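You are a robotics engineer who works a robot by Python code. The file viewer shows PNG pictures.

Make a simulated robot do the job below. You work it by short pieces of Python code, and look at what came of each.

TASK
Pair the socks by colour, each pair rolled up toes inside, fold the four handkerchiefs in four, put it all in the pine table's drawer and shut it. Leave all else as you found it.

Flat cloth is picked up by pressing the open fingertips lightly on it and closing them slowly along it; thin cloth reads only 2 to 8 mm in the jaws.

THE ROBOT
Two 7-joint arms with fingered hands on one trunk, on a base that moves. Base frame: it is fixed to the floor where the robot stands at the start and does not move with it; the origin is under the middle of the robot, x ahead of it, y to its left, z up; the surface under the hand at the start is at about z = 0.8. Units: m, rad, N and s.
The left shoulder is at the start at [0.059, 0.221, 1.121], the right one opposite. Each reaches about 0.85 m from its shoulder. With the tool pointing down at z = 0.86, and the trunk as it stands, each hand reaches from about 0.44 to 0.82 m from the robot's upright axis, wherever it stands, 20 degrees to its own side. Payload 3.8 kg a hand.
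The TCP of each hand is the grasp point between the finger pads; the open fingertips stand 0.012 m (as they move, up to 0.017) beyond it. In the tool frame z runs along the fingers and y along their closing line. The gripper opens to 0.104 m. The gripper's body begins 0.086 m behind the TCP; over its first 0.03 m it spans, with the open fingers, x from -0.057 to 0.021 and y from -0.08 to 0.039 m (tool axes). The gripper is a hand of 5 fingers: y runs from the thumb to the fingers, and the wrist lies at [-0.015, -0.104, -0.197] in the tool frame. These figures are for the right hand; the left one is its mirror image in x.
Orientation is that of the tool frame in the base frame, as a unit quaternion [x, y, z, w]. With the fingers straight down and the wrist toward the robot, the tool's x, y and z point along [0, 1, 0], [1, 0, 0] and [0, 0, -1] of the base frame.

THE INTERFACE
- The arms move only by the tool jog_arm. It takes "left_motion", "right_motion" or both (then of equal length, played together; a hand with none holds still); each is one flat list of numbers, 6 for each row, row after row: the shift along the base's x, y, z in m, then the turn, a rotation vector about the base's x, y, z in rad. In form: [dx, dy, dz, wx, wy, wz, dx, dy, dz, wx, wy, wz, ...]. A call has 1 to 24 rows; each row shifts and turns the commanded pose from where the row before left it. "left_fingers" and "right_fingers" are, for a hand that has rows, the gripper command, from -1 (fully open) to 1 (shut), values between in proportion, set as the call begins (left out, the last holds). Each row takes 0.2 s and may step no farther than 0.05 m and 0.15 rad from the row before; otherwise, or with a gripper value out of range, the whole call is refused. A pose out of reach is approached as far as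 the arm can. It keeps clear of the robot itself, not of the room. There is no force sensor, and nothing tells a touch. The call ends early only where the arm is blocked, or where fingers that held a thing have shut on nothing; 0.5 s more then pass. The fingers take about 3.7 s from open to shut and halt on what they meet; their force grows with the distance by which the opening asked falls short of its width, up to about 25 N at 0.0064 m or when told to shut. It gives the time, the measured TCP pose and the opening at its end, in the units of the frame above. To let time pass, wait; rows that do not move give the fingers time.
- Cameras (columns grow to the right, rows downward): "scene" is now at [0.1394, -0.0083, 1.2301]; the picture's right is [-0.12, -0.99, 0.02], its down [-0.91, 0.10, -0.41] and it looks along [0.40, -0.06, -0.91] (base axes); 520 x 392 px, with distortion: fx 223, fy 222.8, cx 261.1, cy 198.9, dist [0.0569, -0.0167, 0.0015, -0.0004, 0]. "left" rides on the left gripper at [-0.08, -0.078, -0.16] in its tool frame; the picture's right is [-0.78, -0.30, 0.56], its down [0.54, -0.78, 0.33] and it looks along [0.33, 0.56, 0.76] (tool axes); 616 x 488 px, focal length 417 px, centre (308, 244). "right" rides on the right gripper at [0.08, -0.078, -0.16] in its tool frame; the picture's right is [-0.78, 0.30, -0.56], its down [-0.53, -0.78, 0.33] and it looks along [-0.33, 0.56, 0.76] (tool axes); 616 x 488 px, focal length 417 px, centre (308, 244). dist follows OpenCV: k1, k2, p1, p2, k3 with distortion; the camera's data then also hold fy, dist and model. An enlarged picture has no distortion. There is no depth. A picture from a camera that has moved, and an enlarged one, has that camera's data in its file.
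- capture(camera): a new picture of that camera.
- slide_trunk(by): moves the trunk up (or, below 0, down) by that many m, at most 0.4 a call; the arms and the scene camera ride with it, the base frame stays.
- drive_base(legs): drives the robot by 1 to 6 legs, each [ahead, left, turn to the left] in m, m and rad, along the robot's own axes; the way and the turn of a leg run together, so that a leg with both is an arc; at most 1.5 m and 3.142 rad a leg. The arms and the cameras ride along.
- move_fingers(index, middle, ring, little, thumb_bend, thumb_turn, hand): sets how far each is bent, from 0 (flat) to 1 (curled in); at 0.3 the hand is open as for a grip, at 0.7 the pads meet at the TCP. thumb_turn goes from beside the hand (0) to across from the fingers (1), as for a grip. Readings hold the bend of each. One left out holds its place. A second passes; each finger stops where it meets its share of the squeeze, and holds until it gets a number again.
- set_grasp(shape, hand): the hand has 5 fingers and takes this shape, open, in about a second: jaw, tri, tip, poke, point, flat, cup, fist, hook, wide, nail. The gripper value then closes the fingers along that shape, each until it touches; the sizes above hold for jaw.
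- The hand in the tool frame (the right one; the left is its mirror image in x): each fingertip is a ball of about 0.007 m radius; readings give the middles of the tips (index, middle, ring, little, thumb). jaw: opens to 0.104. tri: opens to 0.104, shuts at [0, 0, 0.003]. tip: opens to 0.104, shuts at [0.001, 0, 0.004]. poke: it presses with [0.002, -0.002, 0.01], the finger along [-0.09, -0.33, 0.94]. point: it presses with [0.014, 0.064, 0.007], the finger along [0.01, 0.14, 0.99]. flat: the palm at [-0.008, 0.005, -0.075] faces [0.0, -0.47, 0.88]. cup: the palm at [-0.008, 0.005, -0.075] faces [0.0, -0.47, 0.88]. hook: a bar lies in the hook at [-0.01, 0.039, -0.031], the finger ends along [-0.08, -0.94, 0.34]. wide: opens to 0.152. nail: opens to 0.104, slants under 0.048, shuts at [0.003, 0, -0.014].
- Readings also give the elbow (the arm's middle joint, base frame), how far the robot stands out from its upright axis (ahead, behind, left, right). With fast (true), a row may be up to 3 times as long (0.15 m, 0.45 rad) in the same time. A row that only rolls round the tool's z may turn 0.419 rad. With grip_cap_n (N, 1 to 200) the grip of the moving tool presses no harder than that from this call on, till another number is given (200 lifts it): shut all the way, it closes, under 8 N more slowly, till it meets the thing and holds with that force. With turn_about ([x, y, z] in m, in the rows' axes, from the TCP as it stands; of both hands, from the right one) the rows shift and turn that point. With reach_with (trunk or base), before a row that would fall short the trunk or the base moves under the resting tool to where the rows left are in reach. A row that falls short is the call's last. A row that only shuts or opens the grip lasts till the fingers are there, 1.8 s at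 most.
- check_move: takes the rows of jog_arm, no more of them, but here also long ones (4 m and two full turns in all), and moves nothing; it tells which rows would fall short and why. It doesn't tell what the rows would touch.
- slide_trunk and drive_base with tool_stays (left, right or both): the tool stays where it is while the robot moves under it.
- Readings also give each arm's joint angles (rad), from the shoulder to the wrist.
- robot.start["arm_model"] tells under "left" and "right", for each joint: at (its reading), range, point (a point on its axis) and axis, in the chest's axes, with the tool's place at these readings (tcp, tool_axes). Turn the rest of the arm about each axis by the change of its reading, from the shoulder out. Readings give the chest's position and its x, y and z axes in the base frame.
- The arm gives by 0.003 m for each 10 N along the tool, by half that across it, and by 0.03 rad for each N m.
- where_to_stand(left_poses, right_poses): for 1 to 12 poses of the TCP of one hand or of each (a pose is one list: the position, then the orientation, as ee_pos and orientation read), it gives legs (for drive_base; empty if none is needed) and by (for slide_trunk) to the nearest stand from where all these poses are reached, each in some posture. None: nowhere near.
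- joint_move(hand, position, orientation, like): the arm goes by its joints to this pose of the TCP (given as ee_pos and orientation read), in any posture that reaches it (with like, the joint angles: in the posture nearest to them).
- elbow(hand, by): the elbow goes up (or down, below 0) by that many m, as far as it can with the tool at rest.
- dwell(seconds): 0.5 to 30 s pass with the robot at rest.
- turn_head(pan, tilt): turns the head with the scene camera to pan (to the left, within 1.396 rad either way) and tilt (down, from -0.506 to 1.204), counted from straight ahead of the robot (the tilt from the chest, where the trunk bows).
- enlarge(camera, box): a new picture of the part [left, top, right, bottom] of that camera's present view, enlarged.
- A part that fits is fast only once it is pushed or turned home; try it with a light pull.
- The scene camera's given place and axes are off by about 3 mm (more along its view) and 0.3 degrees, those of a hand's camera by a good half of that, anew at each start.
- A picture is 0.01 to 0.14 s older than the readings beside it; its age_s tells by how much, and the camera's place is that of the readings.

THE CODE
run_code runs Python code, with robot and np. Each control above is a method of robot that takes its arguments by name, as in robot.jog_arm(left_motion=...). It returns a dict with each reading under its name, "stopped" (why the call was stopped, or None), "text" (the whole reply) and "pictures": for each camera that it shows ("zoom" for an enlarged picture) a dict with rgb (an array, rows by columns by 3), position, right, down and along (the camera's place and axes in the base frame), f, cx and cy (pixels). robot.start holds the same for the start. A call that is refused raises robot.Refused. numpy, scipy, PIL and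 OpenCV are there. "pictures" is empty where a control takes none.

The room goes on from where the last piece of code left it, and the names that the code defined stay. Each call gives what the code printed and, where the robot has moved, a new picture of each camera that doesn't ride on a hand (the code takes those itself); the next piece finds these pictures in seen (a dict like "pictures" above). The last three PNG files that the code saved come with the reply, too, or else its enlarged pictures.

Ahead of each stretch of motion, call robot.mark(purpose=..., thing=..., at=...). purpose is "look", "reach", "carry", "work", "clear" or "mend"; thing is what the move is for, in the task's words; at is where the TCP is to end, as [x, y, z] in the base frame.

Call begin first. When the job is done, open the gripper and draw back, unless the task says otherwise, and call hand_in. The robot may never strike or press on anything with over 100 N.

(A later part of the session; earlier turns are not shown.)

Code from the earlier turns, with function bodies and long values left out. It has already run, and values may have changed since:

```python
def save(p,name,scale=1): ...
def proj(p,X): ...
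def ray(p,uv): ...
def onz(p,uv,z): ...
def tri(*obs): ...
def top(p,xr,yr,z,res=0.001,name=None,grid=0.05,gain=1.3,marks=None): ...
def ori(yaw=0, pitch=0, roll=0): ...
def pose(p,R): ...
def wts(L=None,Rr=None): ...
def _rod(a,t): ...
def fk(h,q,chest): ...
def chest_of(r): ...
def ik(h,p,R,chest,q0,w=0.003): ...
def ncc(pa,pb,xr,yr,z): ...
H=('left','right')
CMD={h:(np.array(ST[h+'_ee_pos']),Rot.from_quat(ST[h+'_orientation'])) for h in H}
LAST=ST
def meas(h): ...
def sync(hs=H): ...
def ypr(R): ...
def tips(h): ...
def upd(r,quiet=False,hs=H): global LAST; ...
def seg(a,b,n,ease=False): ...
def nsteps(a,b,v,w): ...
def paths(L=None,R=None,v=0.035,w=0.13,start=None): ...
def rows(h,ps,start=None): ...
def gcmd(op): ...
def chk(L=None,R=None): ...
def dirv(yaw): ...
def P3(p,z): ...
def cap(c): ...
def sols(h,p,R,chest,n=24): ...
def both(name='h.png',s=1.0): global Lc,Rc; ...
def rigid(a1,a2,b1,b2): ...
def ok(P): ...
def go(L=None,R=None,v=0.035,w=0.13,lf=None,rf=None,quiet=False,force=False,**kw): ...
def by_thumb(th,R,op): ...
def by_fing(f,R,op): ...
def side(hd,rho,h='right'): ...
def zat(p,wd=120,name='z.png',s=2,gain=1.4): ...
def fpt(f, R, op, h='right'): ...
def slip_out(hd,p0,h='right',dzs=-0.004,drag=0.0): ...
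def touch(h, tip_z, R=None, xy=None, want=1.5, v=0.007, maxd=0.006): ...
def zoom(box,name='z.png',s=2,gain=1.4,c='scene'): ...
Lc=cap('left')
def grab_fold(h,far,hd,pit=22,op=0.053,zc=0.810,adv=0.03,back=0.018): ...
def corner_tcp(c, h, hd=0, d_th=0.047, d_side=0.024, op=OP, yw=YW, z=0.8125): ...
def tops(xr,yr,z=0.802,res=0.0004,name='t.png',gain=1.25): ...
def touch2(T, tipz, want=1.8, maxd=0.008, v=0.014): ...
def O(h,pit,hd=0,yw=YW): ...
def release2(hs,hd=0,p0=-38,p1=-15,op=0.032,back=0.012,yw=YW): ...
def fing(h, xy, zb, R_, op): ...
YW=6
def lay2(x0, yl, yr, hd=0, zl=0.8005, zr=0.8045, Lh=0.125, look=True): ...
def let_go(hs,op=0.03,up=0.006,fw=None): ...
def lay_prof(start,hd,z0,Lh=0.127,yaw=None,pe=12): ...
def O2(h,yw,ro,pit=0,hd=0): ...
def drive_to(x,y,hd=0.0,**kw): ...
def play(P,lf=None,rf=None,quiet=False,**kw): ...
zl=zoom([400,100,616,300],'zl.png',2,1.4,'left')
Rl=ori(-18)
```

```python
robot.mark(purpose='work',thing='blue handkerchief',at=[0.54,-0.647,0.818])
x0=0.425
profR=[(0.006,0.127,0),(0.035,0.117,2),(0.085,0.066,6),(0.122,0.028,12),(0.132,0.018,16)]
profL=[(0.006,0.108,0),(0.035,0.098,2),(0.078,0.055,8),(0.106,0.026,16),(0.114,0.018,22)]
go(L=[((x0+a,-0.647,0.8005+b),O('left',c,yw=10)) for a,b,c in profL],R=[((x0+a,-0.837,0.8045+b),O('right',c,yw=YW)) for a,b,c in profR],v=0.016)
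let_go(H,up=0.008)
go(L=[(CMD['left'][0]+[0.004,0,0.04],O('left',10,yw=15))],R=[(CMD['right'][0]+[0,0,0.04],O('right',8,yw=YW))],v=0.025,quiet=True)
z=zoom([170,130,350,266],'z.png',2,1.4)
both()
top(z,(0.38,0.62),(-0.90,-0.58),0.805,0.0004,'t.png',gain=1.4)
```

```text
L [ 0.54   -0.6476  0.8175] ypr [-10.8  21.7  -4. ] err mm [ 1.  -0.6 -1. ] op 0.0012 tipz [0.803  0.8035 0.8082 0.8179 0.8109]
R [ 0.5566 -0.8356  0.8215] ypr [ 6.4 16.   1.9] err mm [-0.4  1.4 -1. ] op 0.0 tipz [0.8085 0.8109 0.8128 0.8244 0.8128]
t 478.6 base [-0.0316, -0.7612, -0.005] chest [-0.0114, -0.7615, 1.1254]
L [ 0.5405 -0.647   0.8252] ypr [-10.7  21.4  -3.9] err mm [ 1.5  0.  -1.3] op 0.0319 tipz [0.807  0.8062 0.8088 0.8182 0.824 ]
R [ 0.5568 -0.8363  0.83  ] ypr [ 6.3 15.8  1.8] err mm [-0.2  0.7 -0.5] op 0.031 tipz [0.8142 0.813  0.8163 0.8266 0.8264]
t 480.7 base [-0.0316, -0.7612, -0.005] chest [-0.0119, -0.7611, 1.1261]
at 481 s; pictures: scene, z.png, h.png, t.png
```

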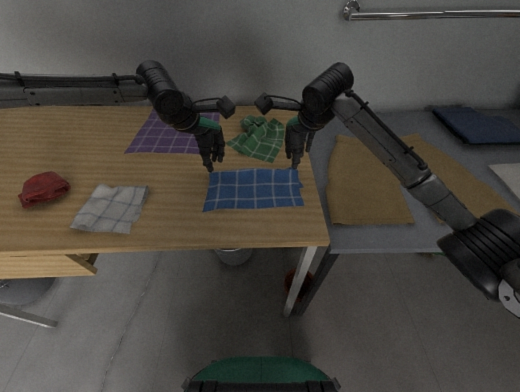

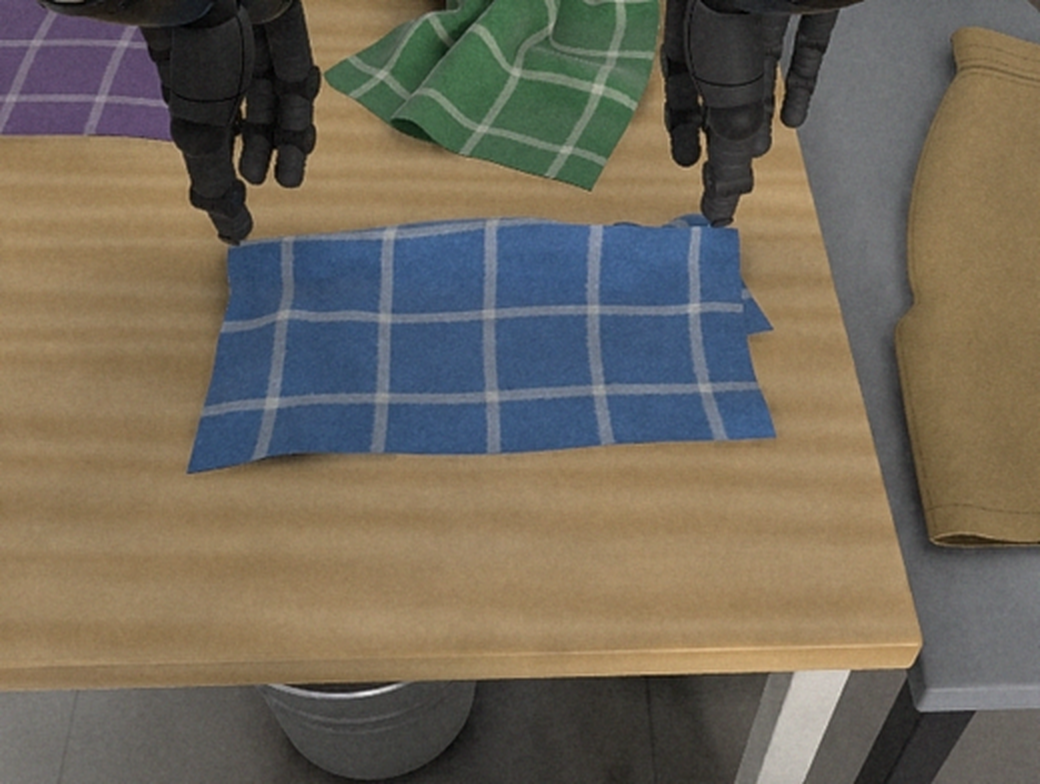

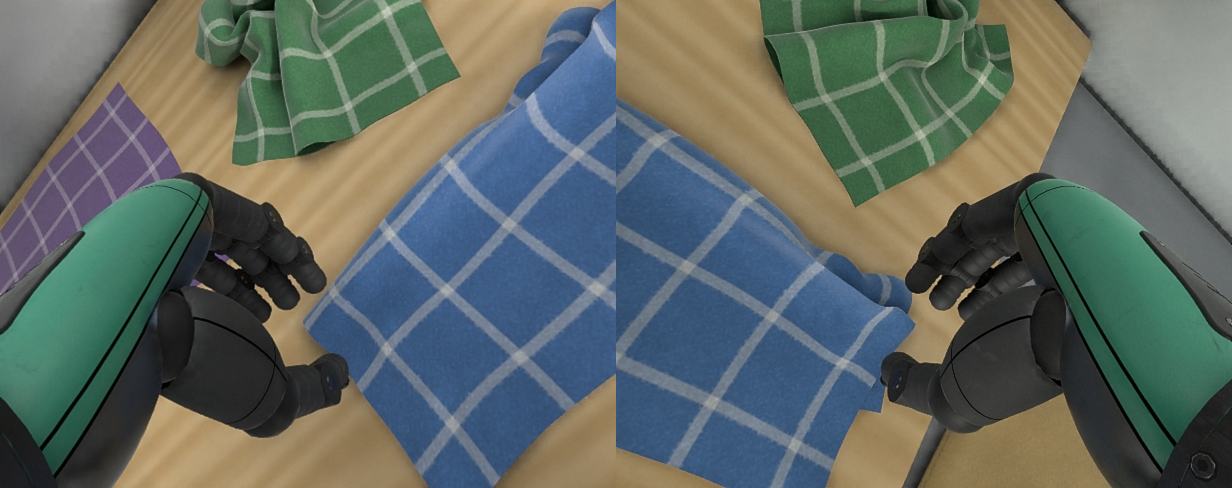

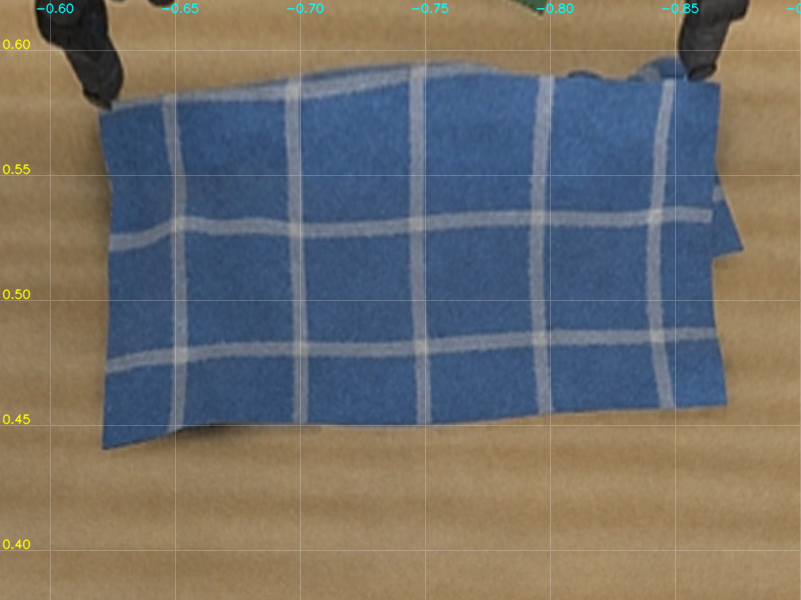

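```python
zr=zoom([140,200,340,440],'zr.png',2,1.5,'right')
zl=zoom([440,0,616,140],'zl.png',2,1.5,'left')
z=zoom([270,155,320,215],'z.png',2,1.6)
```

```text
at 481 s; pictures: zr.png, zl.png, z.png
```

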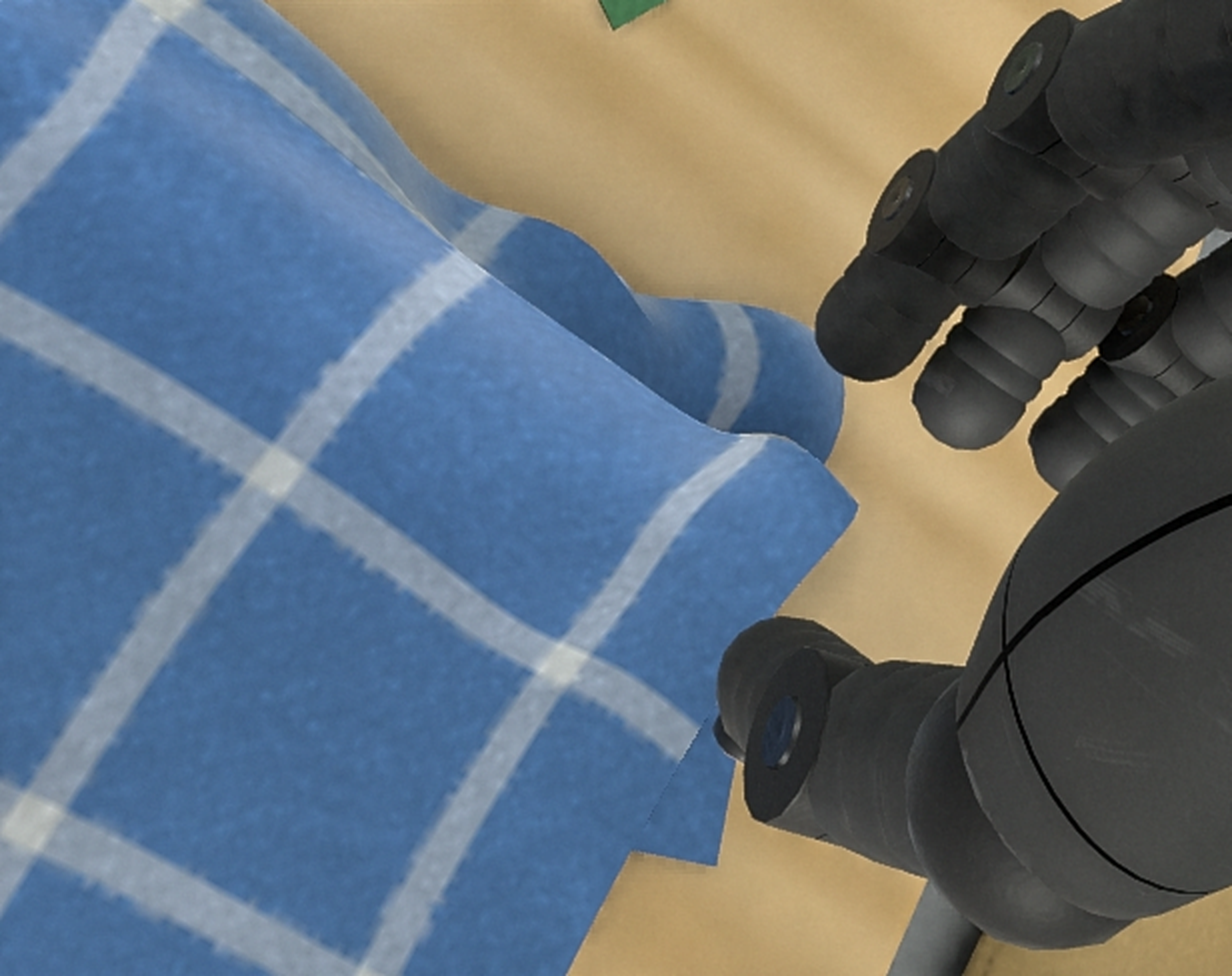

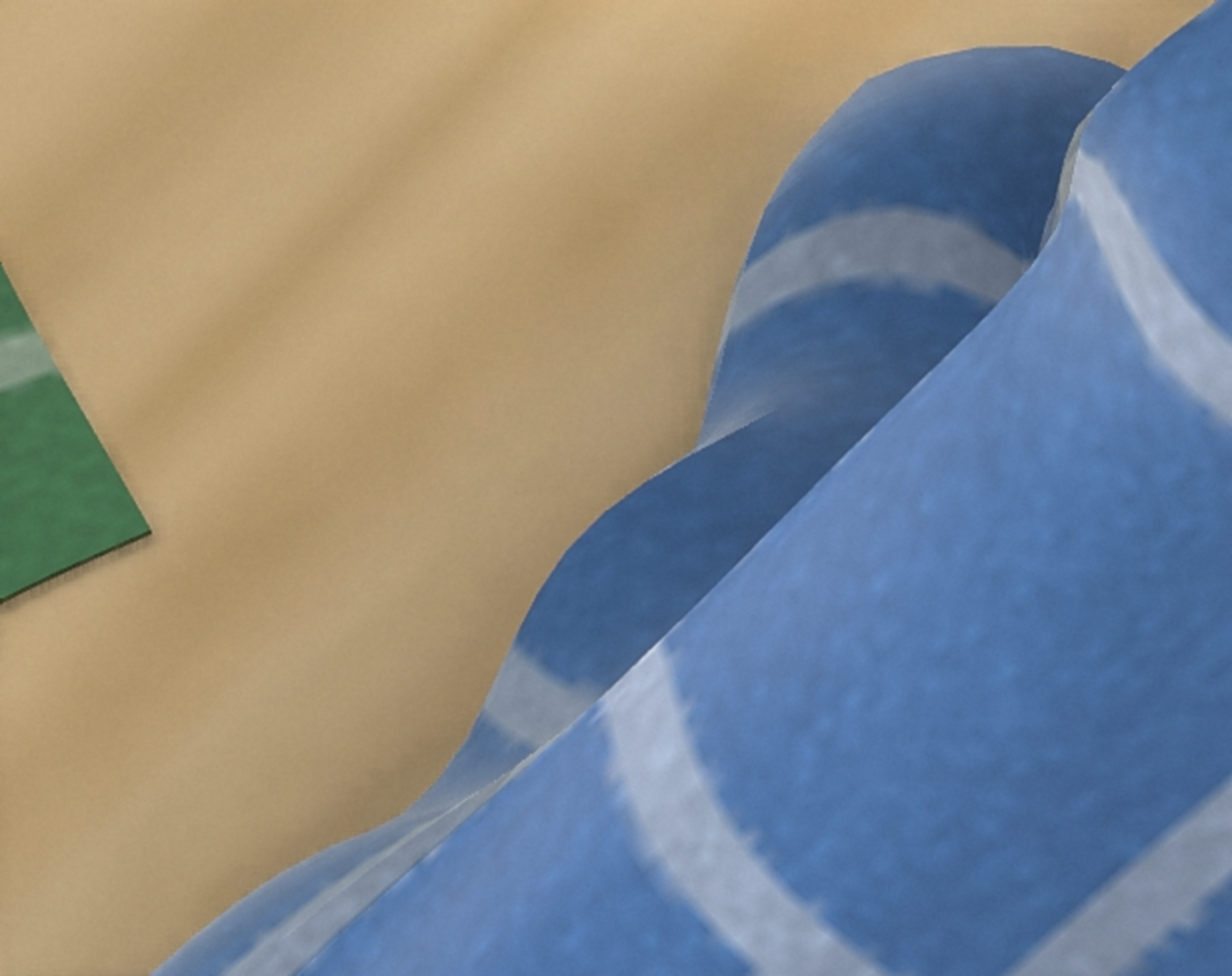

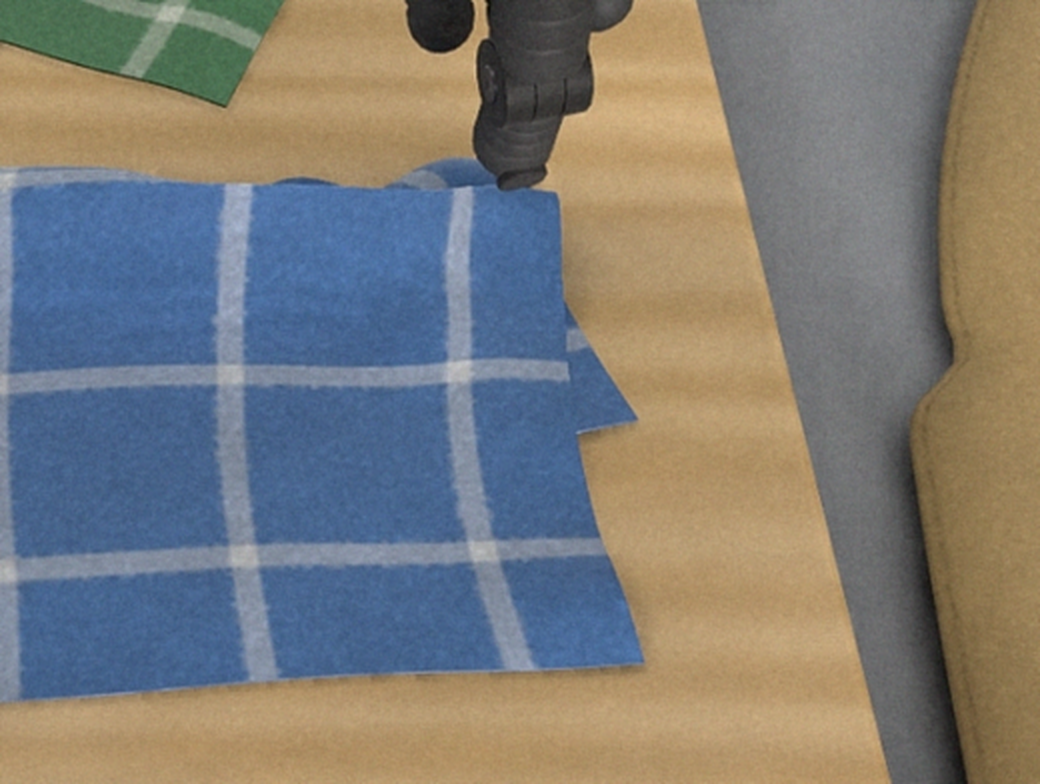

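```python
h_=lambda a:(a[0]/2,a[1]/2)
print('upper',tri((zr,h_((750,437))),(z,h_((463,188)))),tri((zr,h_((750,437))),(zl,h_((1078,160)))))
print('upper end',tri((zr,h_((858,507))),(z,h_((558,193)))))
print('s2',tri((zr,h_((560,665))),(z,h_((459,371)))))
print('corner bottom',tri((zr,h_((717,866))),(z,h_((637,420)))))
print('green corner',tri((zr,h_((613,30))),(z,h_((227,107)))),tri((zr,h_((613,30))),(zl,h_((152,533)))))
print('lower',tri((zr,h_((742,350))),(zl,h_((880,245)))))
tops((0.48,0.64),((-0.74,-0.58),(-0.90,-0.74)),z=0.815,res=0.0003)
```

```text
upper (array([ 0.574 , -0.8426,  0.8164]), [0.0031636392709417536, 0.0031636392709417952]) (array([ 0.5631, -0.8329,  0.8368]), [0.0027237057072652046, 0.002723705707265036])
upper end (array([ 0.577 , -0.8642,  0.8119]), [0.002713446568011587, 0.0027134465680114126])
s2 (array([ 0.5352, -0.8401,  0.8019]), [0.0028390622585070173, 0.002839062258507184])
corner bottom (array([ 0.5249, -0.877 ,  0.798 ]), [0.0021918213408370414, 0.002191821340837219])
green corner (array([ 0.6197, -0.7944,  0.7993]), [0.0035768478507819555, 0.003576847850781891]) (array([ 0.605 , -0.7889,  0.8204]), [0.0030518208885865574, 0.0030518208885864533])
lower (array([ 0.5744, -0.8284,  0.8276]), [0.0038829797577628524, 0.0038829797577628468])
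at 481 s; pictures: t.png
```

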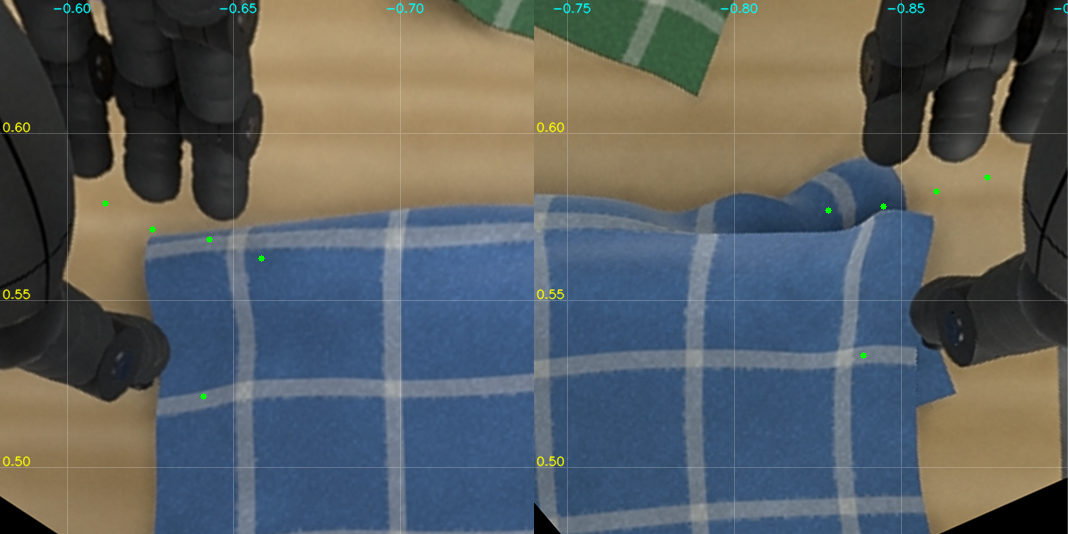

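```python
robot.mark(purpose='mend',thing='blue handkerchief',at=[0.564,-0.836,0.82])
Rl=ori(-YW); Rr=O('right',-8,yw=YW)
go(L=[((0.561,-0.650,0.835),Rl)],R=[((0.563,-0.836,0.842),Rr)],v=0.02,lf=gcmd(0.028),rf=gcmd(0.026),quiet=True)
go(L=[((0.561,-0.650,0.818),Rl)],R=[((0.563,-0.836,0.8215),Rr)],v=0.01,quiet=True)
play({'left':[(np.array([0.561,-0.650,0.8102]),Rl)]},quiet=True); upd(LAST)
both('h0.png')
play({h:[CMD[h]]*6 for h in H},lf=1,rf=1)
print(LAST['left_fingertips'],LAST['right_fingertips'])
both()
```

```text
L [ 0.5614 -0.6507  0.812 ] ypr [-5.8 -0.3 -0.1] err mm [ 0.4 -0.7  1.8] op 0.0258 tipz [0.8004 0.801  0.8054 0.8177 0.8018]
R [ 0.5626 -0.8356  0.8211] ypr [ 6.  -8.1 -0.9] err mm [-0.4  0.4 -0.4] op 0.0267 tipz [0.813  0.8123 0.8172 0.8304 0.808 ]
t 484.4 base [-0.0317, -0.7612, -0.005] chest [-0.0124, -0.7613, 1.1251]
L [ 0.5623 -0.6508  0.8118] ypr [-5.8 -0.4 -0.2] err mm [ 1.3 -0.8  1.6] op 0.0 tipz [0.8013 0.8011 0.8037 0.8168 0.8017]
R [ 0.5631 -0.835   0.8211] ypr [ 6.  -8.1 -0.9] err mm [ 0.1  1.  -0.4] op 0.0 tipz [0.811  0.8105 0.8141 0.8268 0.8097]
t 488.1 base [-0.0316, -0.7612, -0.005] chest [-0.0124, -0.7613, 1.125]
[[-0.0074, 0.0036, 0.0036], [0.0136, 0.0033, 0.0037], [0.0281, -0.0003, 0.001], [0.0422, 0.0016, -0.0122], [0.0009, -0.0091, 0.003]] [[0.007, 0.0058, 0.0038], [-0.0131, 0.0, 0.0038], [-0.0273, -0.0017, 0.0002], [-0.0434, 0.001, -0.012], [0.0007, -0.0044, 0.0038]]
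at 488 s; pictures: scene, h0.png, h.png
```

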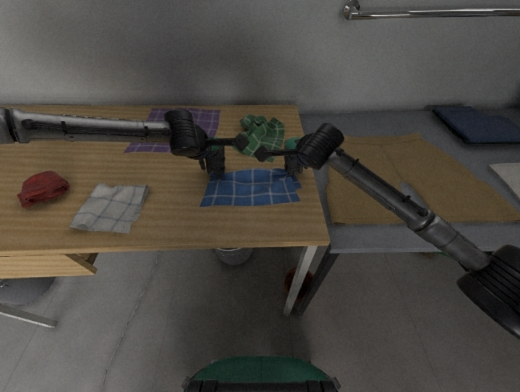

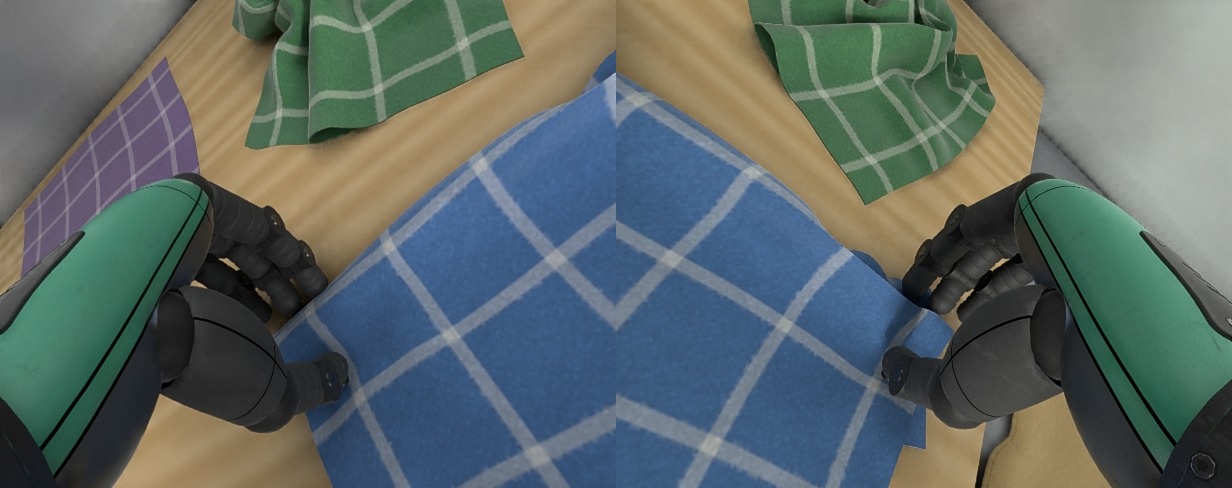

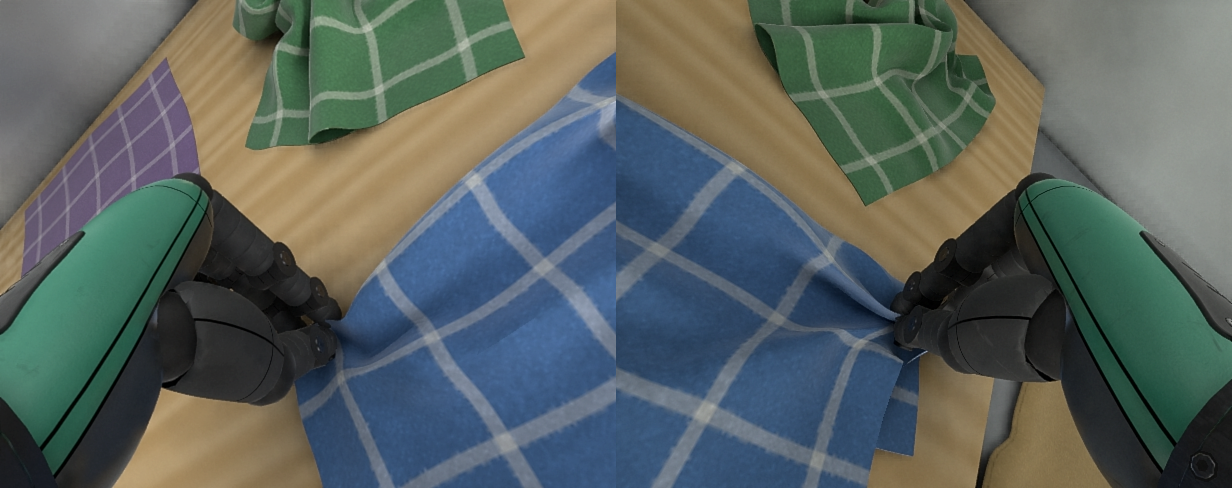

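```python
go(L=[((0.555,-0.649,0.845),Rl),((0.51,-0.648,0.915),Rl),((0.45,-0.647,0.95),Rl)],R=[((0.557,-0.836,0.853),O('right',-5,yw=YW)),((0.51,-0.836,0.92),ori(YW)),((0.45,-0.836,0.954),ori(YW))],v=0.022)
z=zoom([170,130,350,266],'z.png',2,1.4)
both()
```

```text
L [ 0.451  -0.6471  0.9487] ypr [-5.8 -0.2  0.1] err mm [ 1.  -0.1 -1.3] op 0.0 tipz [0.9381 0.9374 0.9407 0.954  0.9387]
R [ 0.4507 -0.8353  0.9529] ypr [ 6.  -0.   0.2] err mm [ 0.7  0.7 -1.1] op 0.0 tipz [0.9421 0.9421 0.9456 0.9578 0.9419]
t 490.6 base [-0.0317, -0.7612, -0.005] chest [-0.0119, -0.7612, 1.1254]
at 491 s; pictures: scene, z.png, h.png
```

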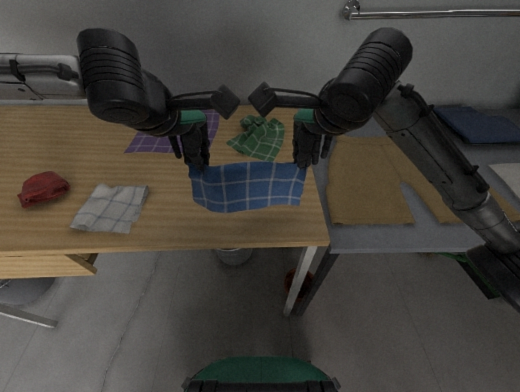

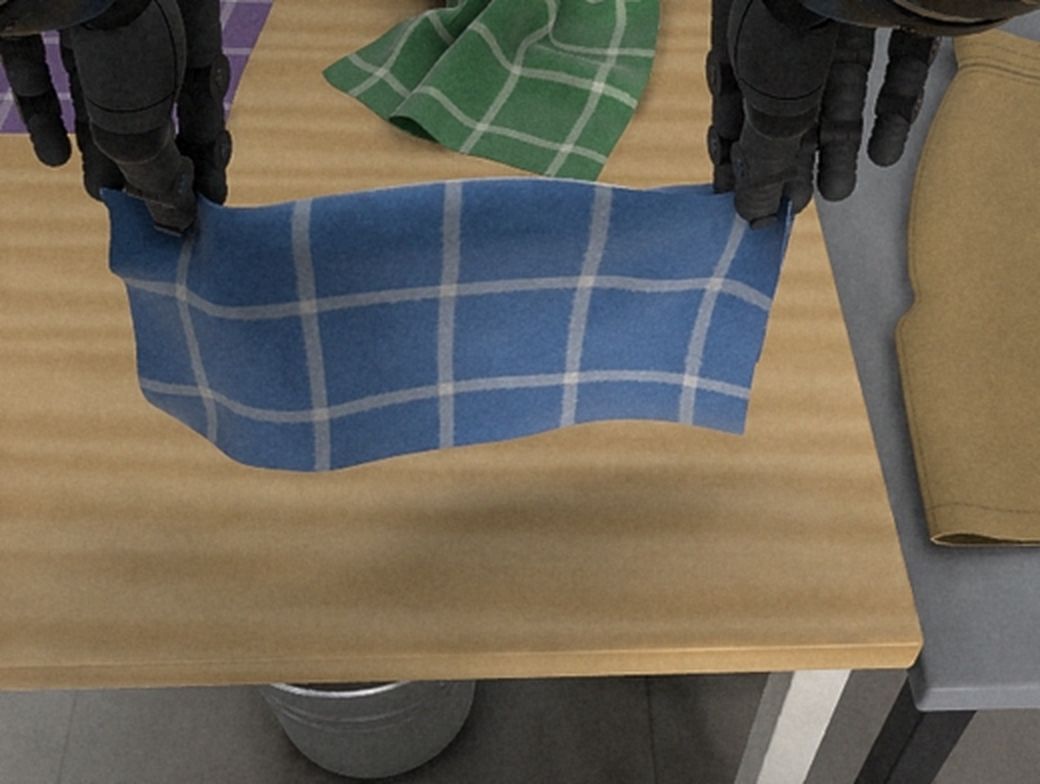

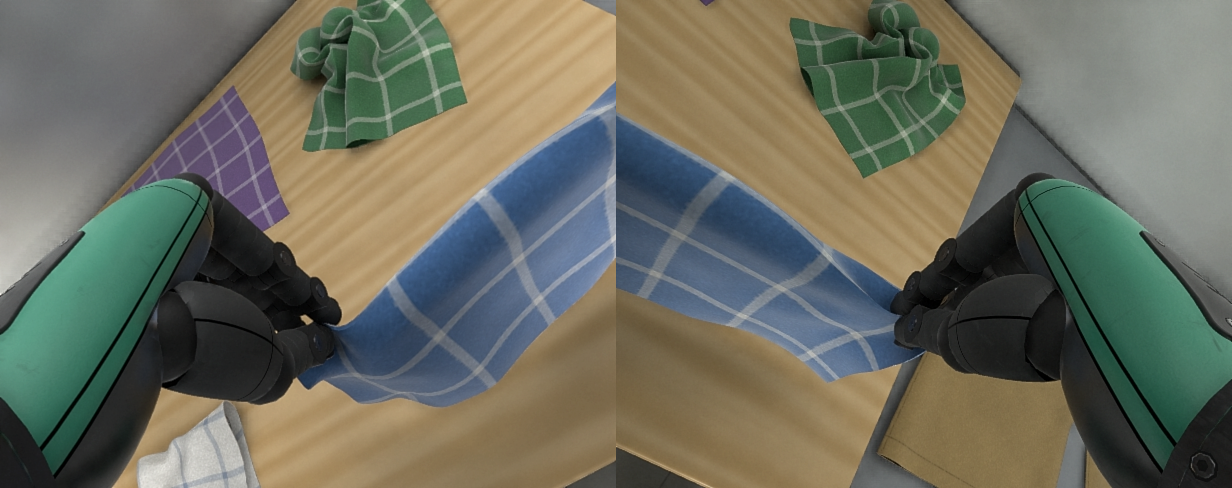

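```python
z=zoom([275,150,335,215],'z.png',2,1.8)
zr=zoom([170,220,350,400],'zr.png',2,1.6,'right')
```

```text
at 491 s; pictures: z.png, zr.png
```

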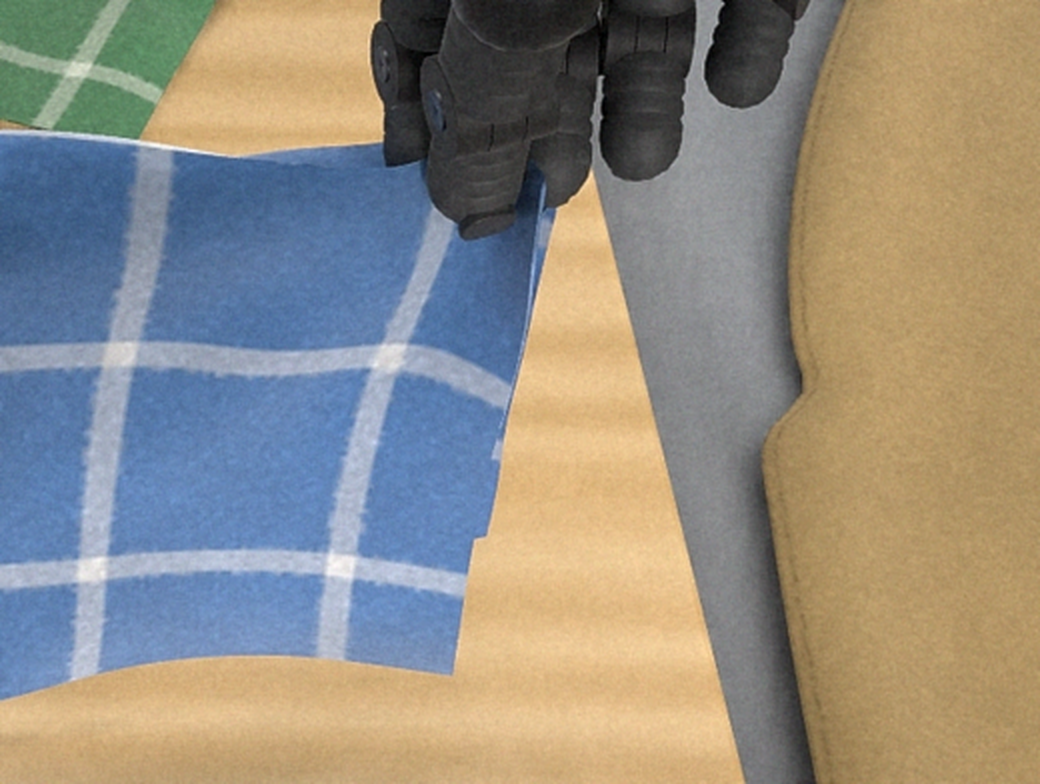

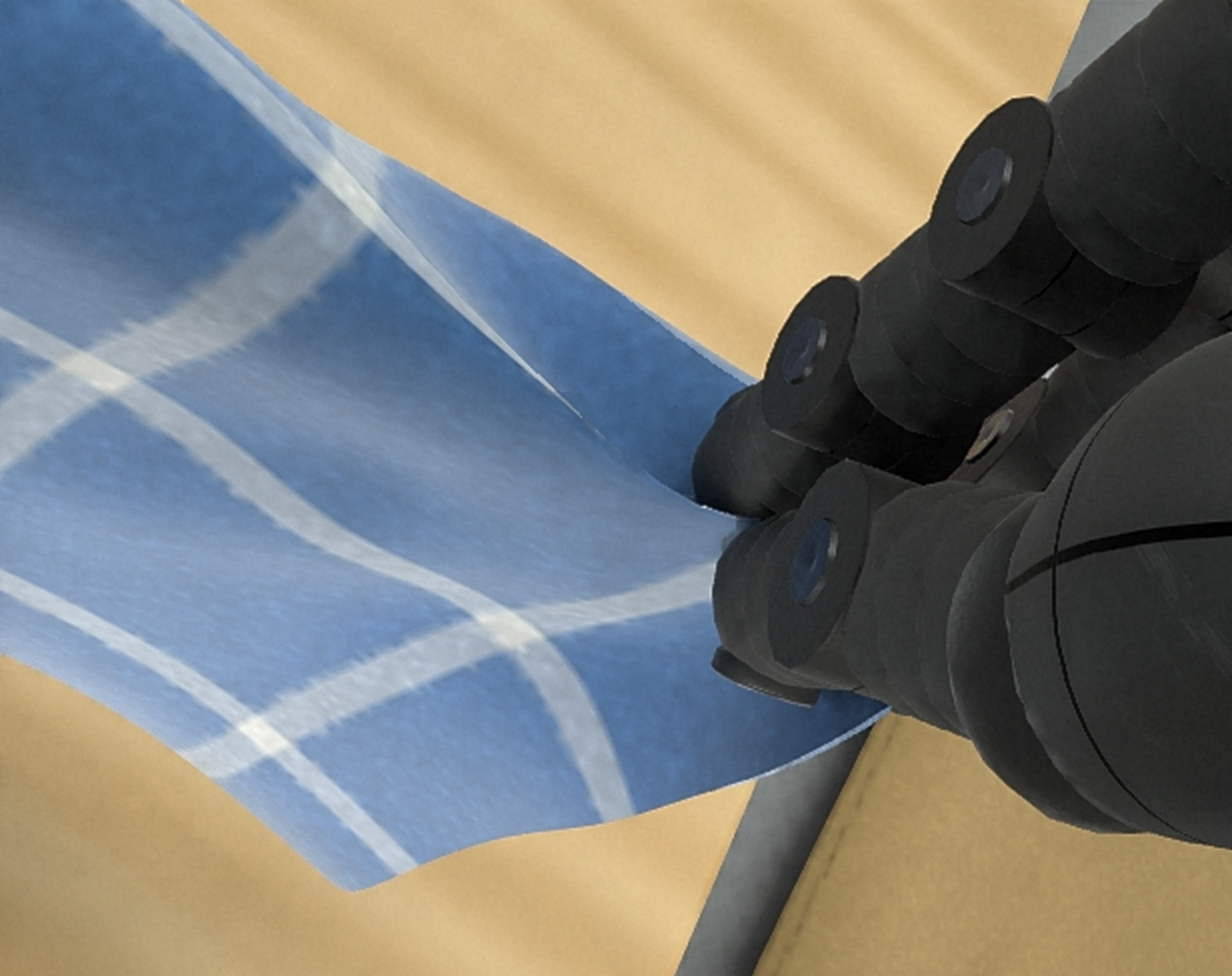

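```python
go(L=[((0.445,-0.640,0.95),Rl)],R=[((0.445,-0.840,0.954),ori(YW))],v=0.005)
z=zoom([170,130,350,266],'z.png',2,1.4)
zr=zoom([170,220,350,400],'zr.png',2,1.6,'right')
both()
```

```text
L [ 0.446  -0.6413  0.9489] ypr [-5.8 -0.3  0. ] err mm [ 1.  -1.3 -1.1] op 0.0 tipz [0.9383 0.9376 0.9409 0.9541 0.9389]
R [ 0.4454 -0.8383  0.9533] ypr [ 6.1 -0.   0.3] err mm [ 0.4  1.7 -0.7] op 0.0 tipz [0.9425 0.9424 0.9459 0.9581 0.9423]
t 492.0 base [-0.0316, -0.7612, -0.005] chest [-0.0124, -0.7611, 1.1254]
at 494 s; pictures: scene, z.png, zr.png, h.png
```

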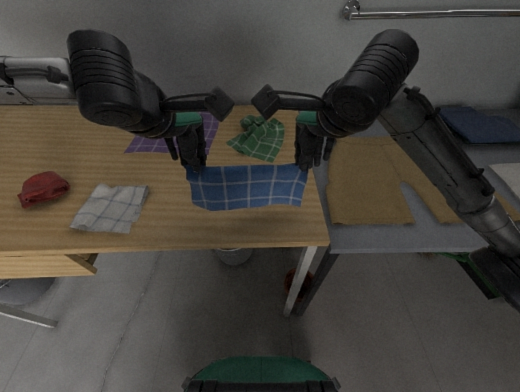

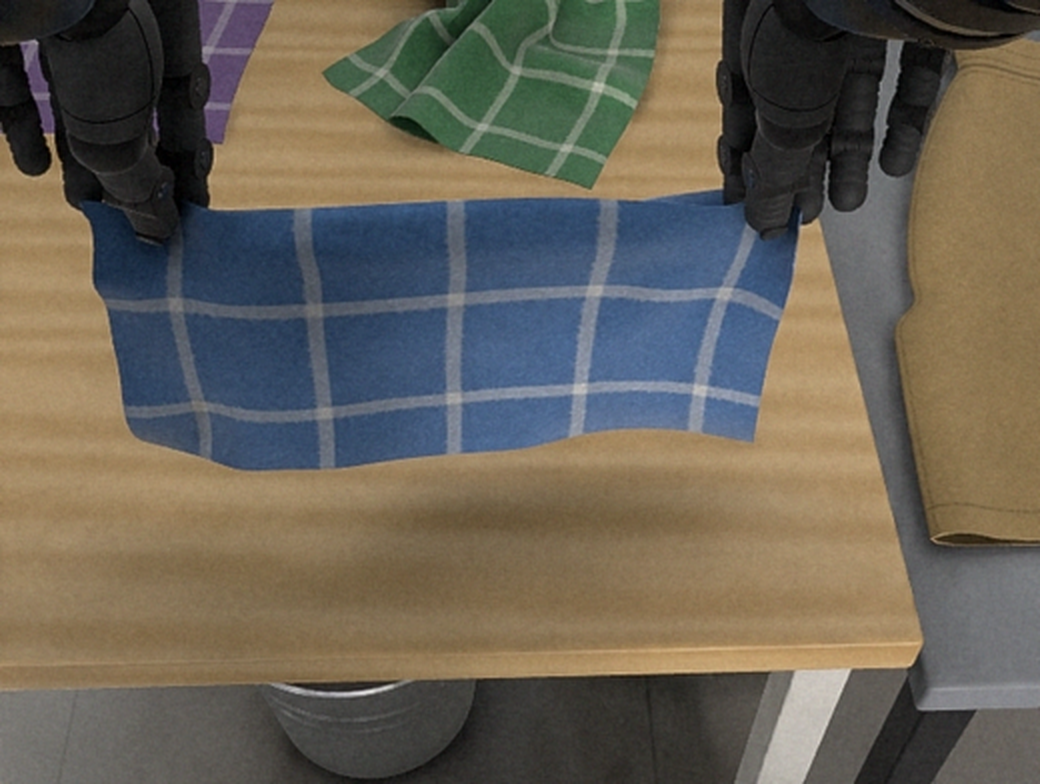

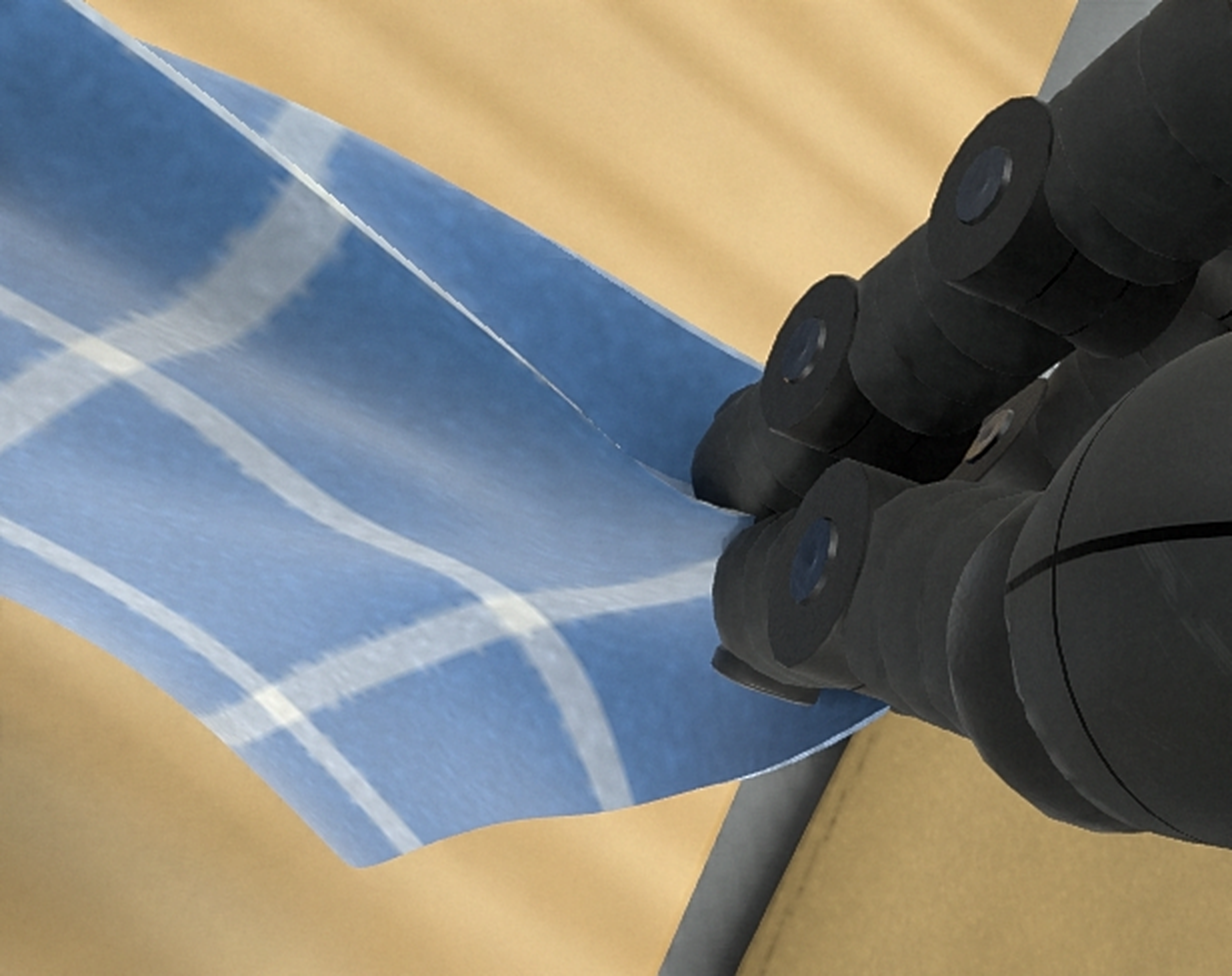

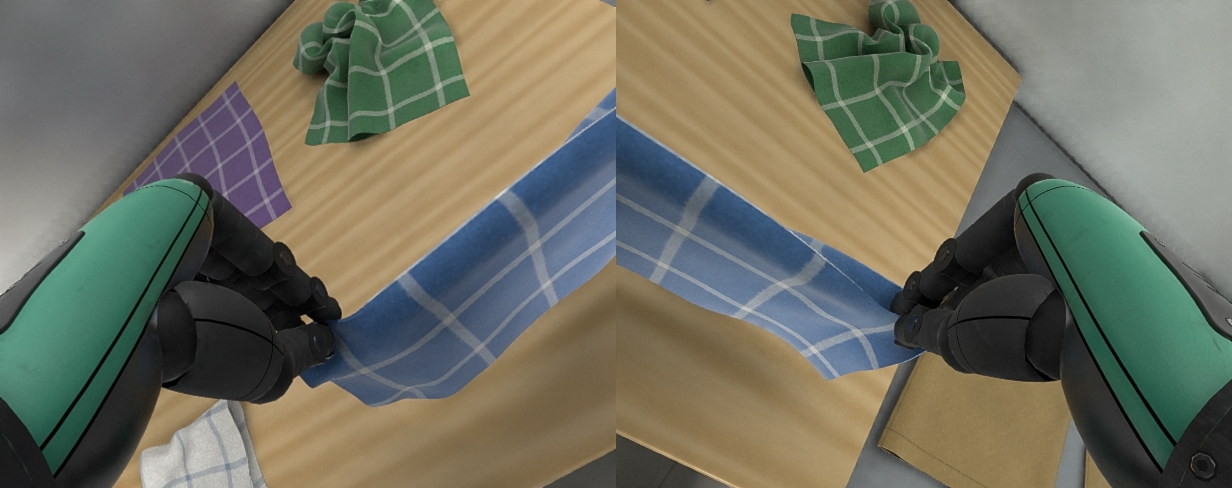

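```python
zl=zoom([516,60,616,180],'zl.png',2,1.6,'left')
z=zoom([260,150,340,210],'z.png',2,1.8)
print(LAST['right_fingertips'])
```

```text
[[0.007, 0.0058, 0.0038], [-0.0131, 0.0, 0.0038], [-0.0273, -0.0017, 0.0002], [-0.0434, 0.001, -0.012], [0.0008, -0.003, 0.004]]
at 497 s; pictures: zl.png, z.png
```

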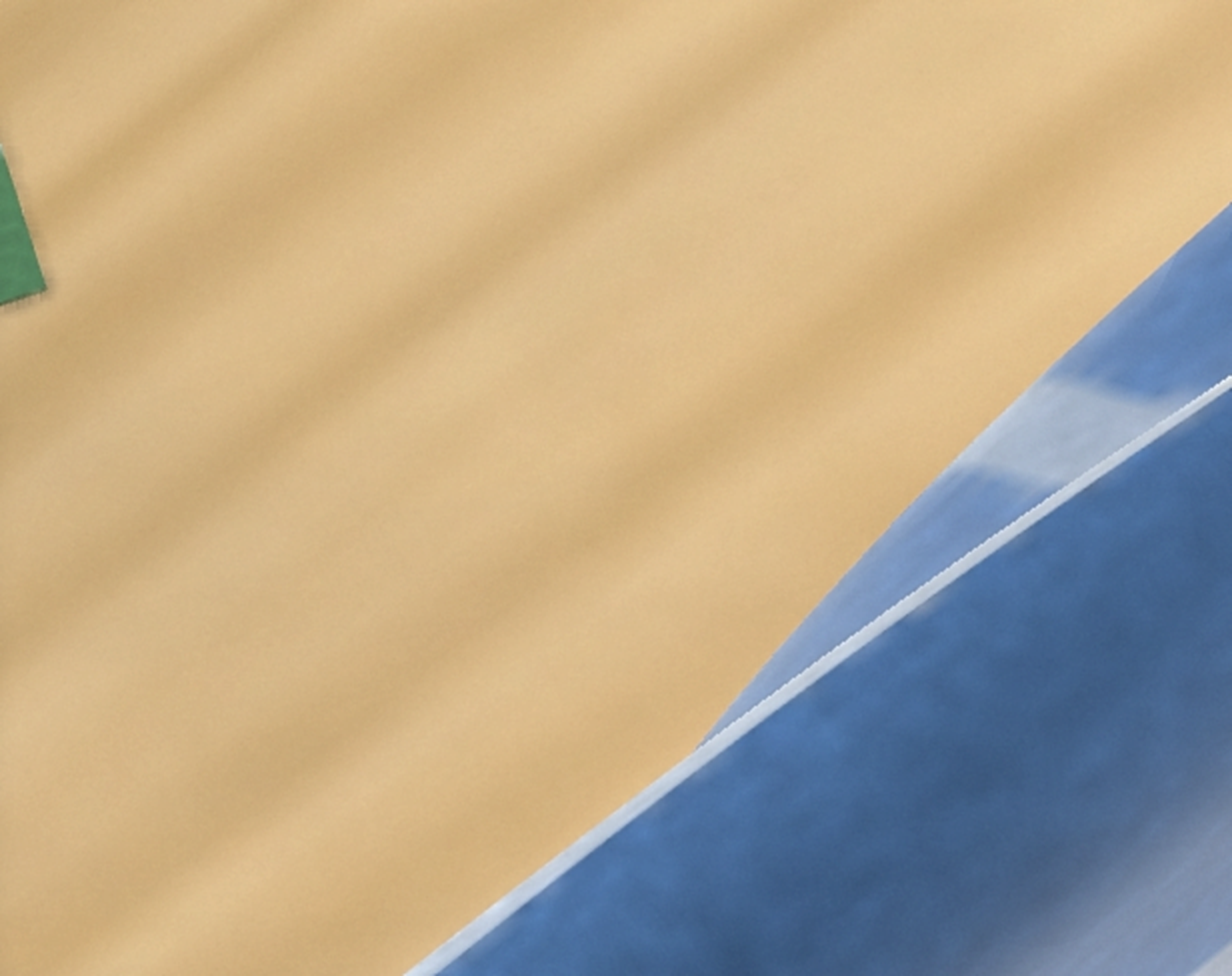

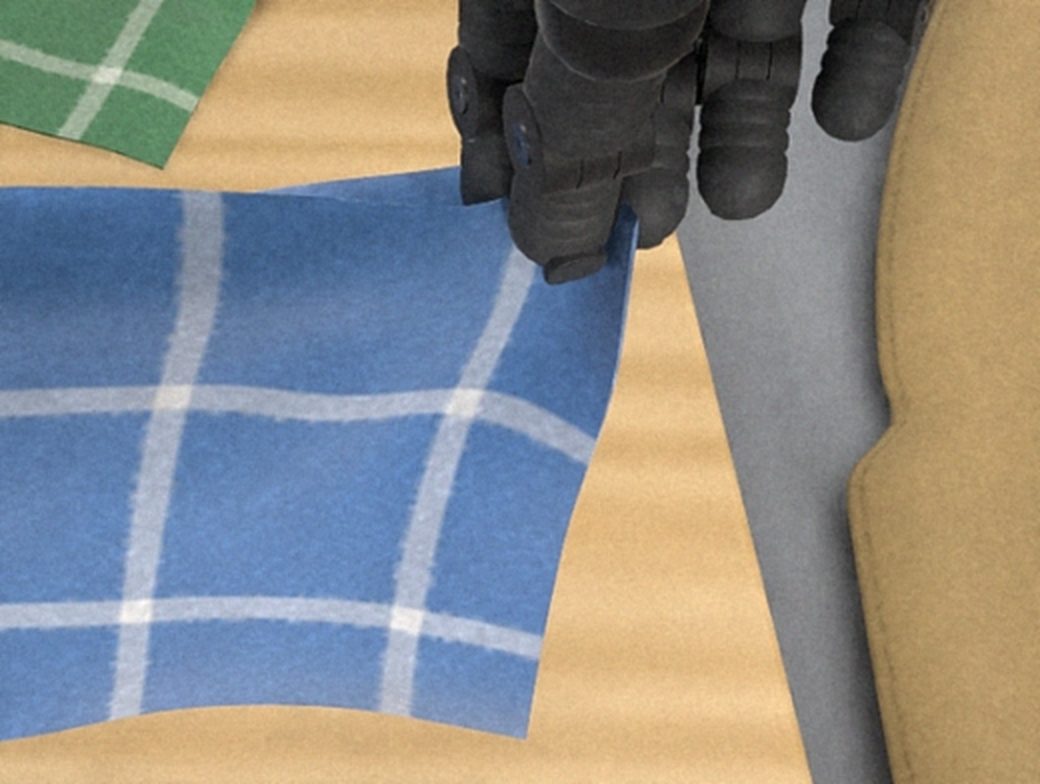

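```python
robot.mark(purpose='mend',thing='blue handkerchief',at=[0.44,-0.64,0.82])
yl,yr=-0.640,-0.8385
go(L=[((0.575,yl,0.948),Rl)],R=[((0.575,yr,0.952),ori(YW))],v=0.03,lf=1,rf=1,grip_cap_n=10)
print(LAST['left_fingertips'],LAST['right_fingertips'])
zr=zoom([170,220,350,400],'zr.png',2,1.6,'right')
prof=[(0.008,0.127,0),(0.04,0.115,-4),(0.09,0.064,-14),(0.127,0.028,-26),(0.137,0.019,-30)]
go(L=[((0.575-a,yl,0.8005+b),O('left',c,yw=YW)) for a,b,c in prof],R=[((0.575-a,yr,0.8045+b),O('right',c,yw=YW)) for a,b,c in prof],v=0.016)
z=zoom([170,130,350,266],'z.png',2,1.4)
both()
```

```text
L [ 0.5759 -0.6413  0.9468] ypr [-5.8 -0.2  0. ] err mm [ 0.9 -1.3 -1.2] op 0.0 tipz [0.9361 0.9349 0.9388 0.952  0.9362]
R [ 0.5755 -0.8374  0.95  ] ypr [6.2 0.2 0.1] err mm [ 0.5  1.1 -2. ] op 0.0 tipz [0.938  0.9395 0.9428 0.9549 0.9384]
t 498.8 base [-0.0316, -0.7612, -0.005] chest [-0.0116, -0.7612, 1.1251]
[[-0.0081, 0.0016, 0.0037], [0.0108, 0.0025, 0.0049], [0.0281, -0.0003, 0.001], [0.0422, 0.0016, -0.0122], [0.0019, -0.0093, 0.0036]] [[0.008, 0.0071, 0.005], [-0.011, -0.0012, 0.0035], [-0.0273, -0.0017, 0.0002], [-0.0434, 0.001, -0.012], [0.0013, -0.0034, 0.0046]]
L [ 0.4376 -0.6408  0.8192] ypr [ -6.8 -30.1   3.2] err mm [-0.4 -0.8 -0.3] op 0.0 tipz [0.8087 0.8106 0.8125 0.8256 0.8036]
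R [ 0.4377 -0.8375  0.8229] ypr [  7.1 -30.   -3.6] err mm [-0.3  1.  -0.6] op 0.0 tipz [0.8147 0.8129 0.8164 0.8291 0.8099]
t 503.2 base [-0.0317, -0.7612, -0.005] chest [-0.0126, -0.7611, 1.1254]
at 504 s; pictures: scene, zr.png, z.png, h.png
```

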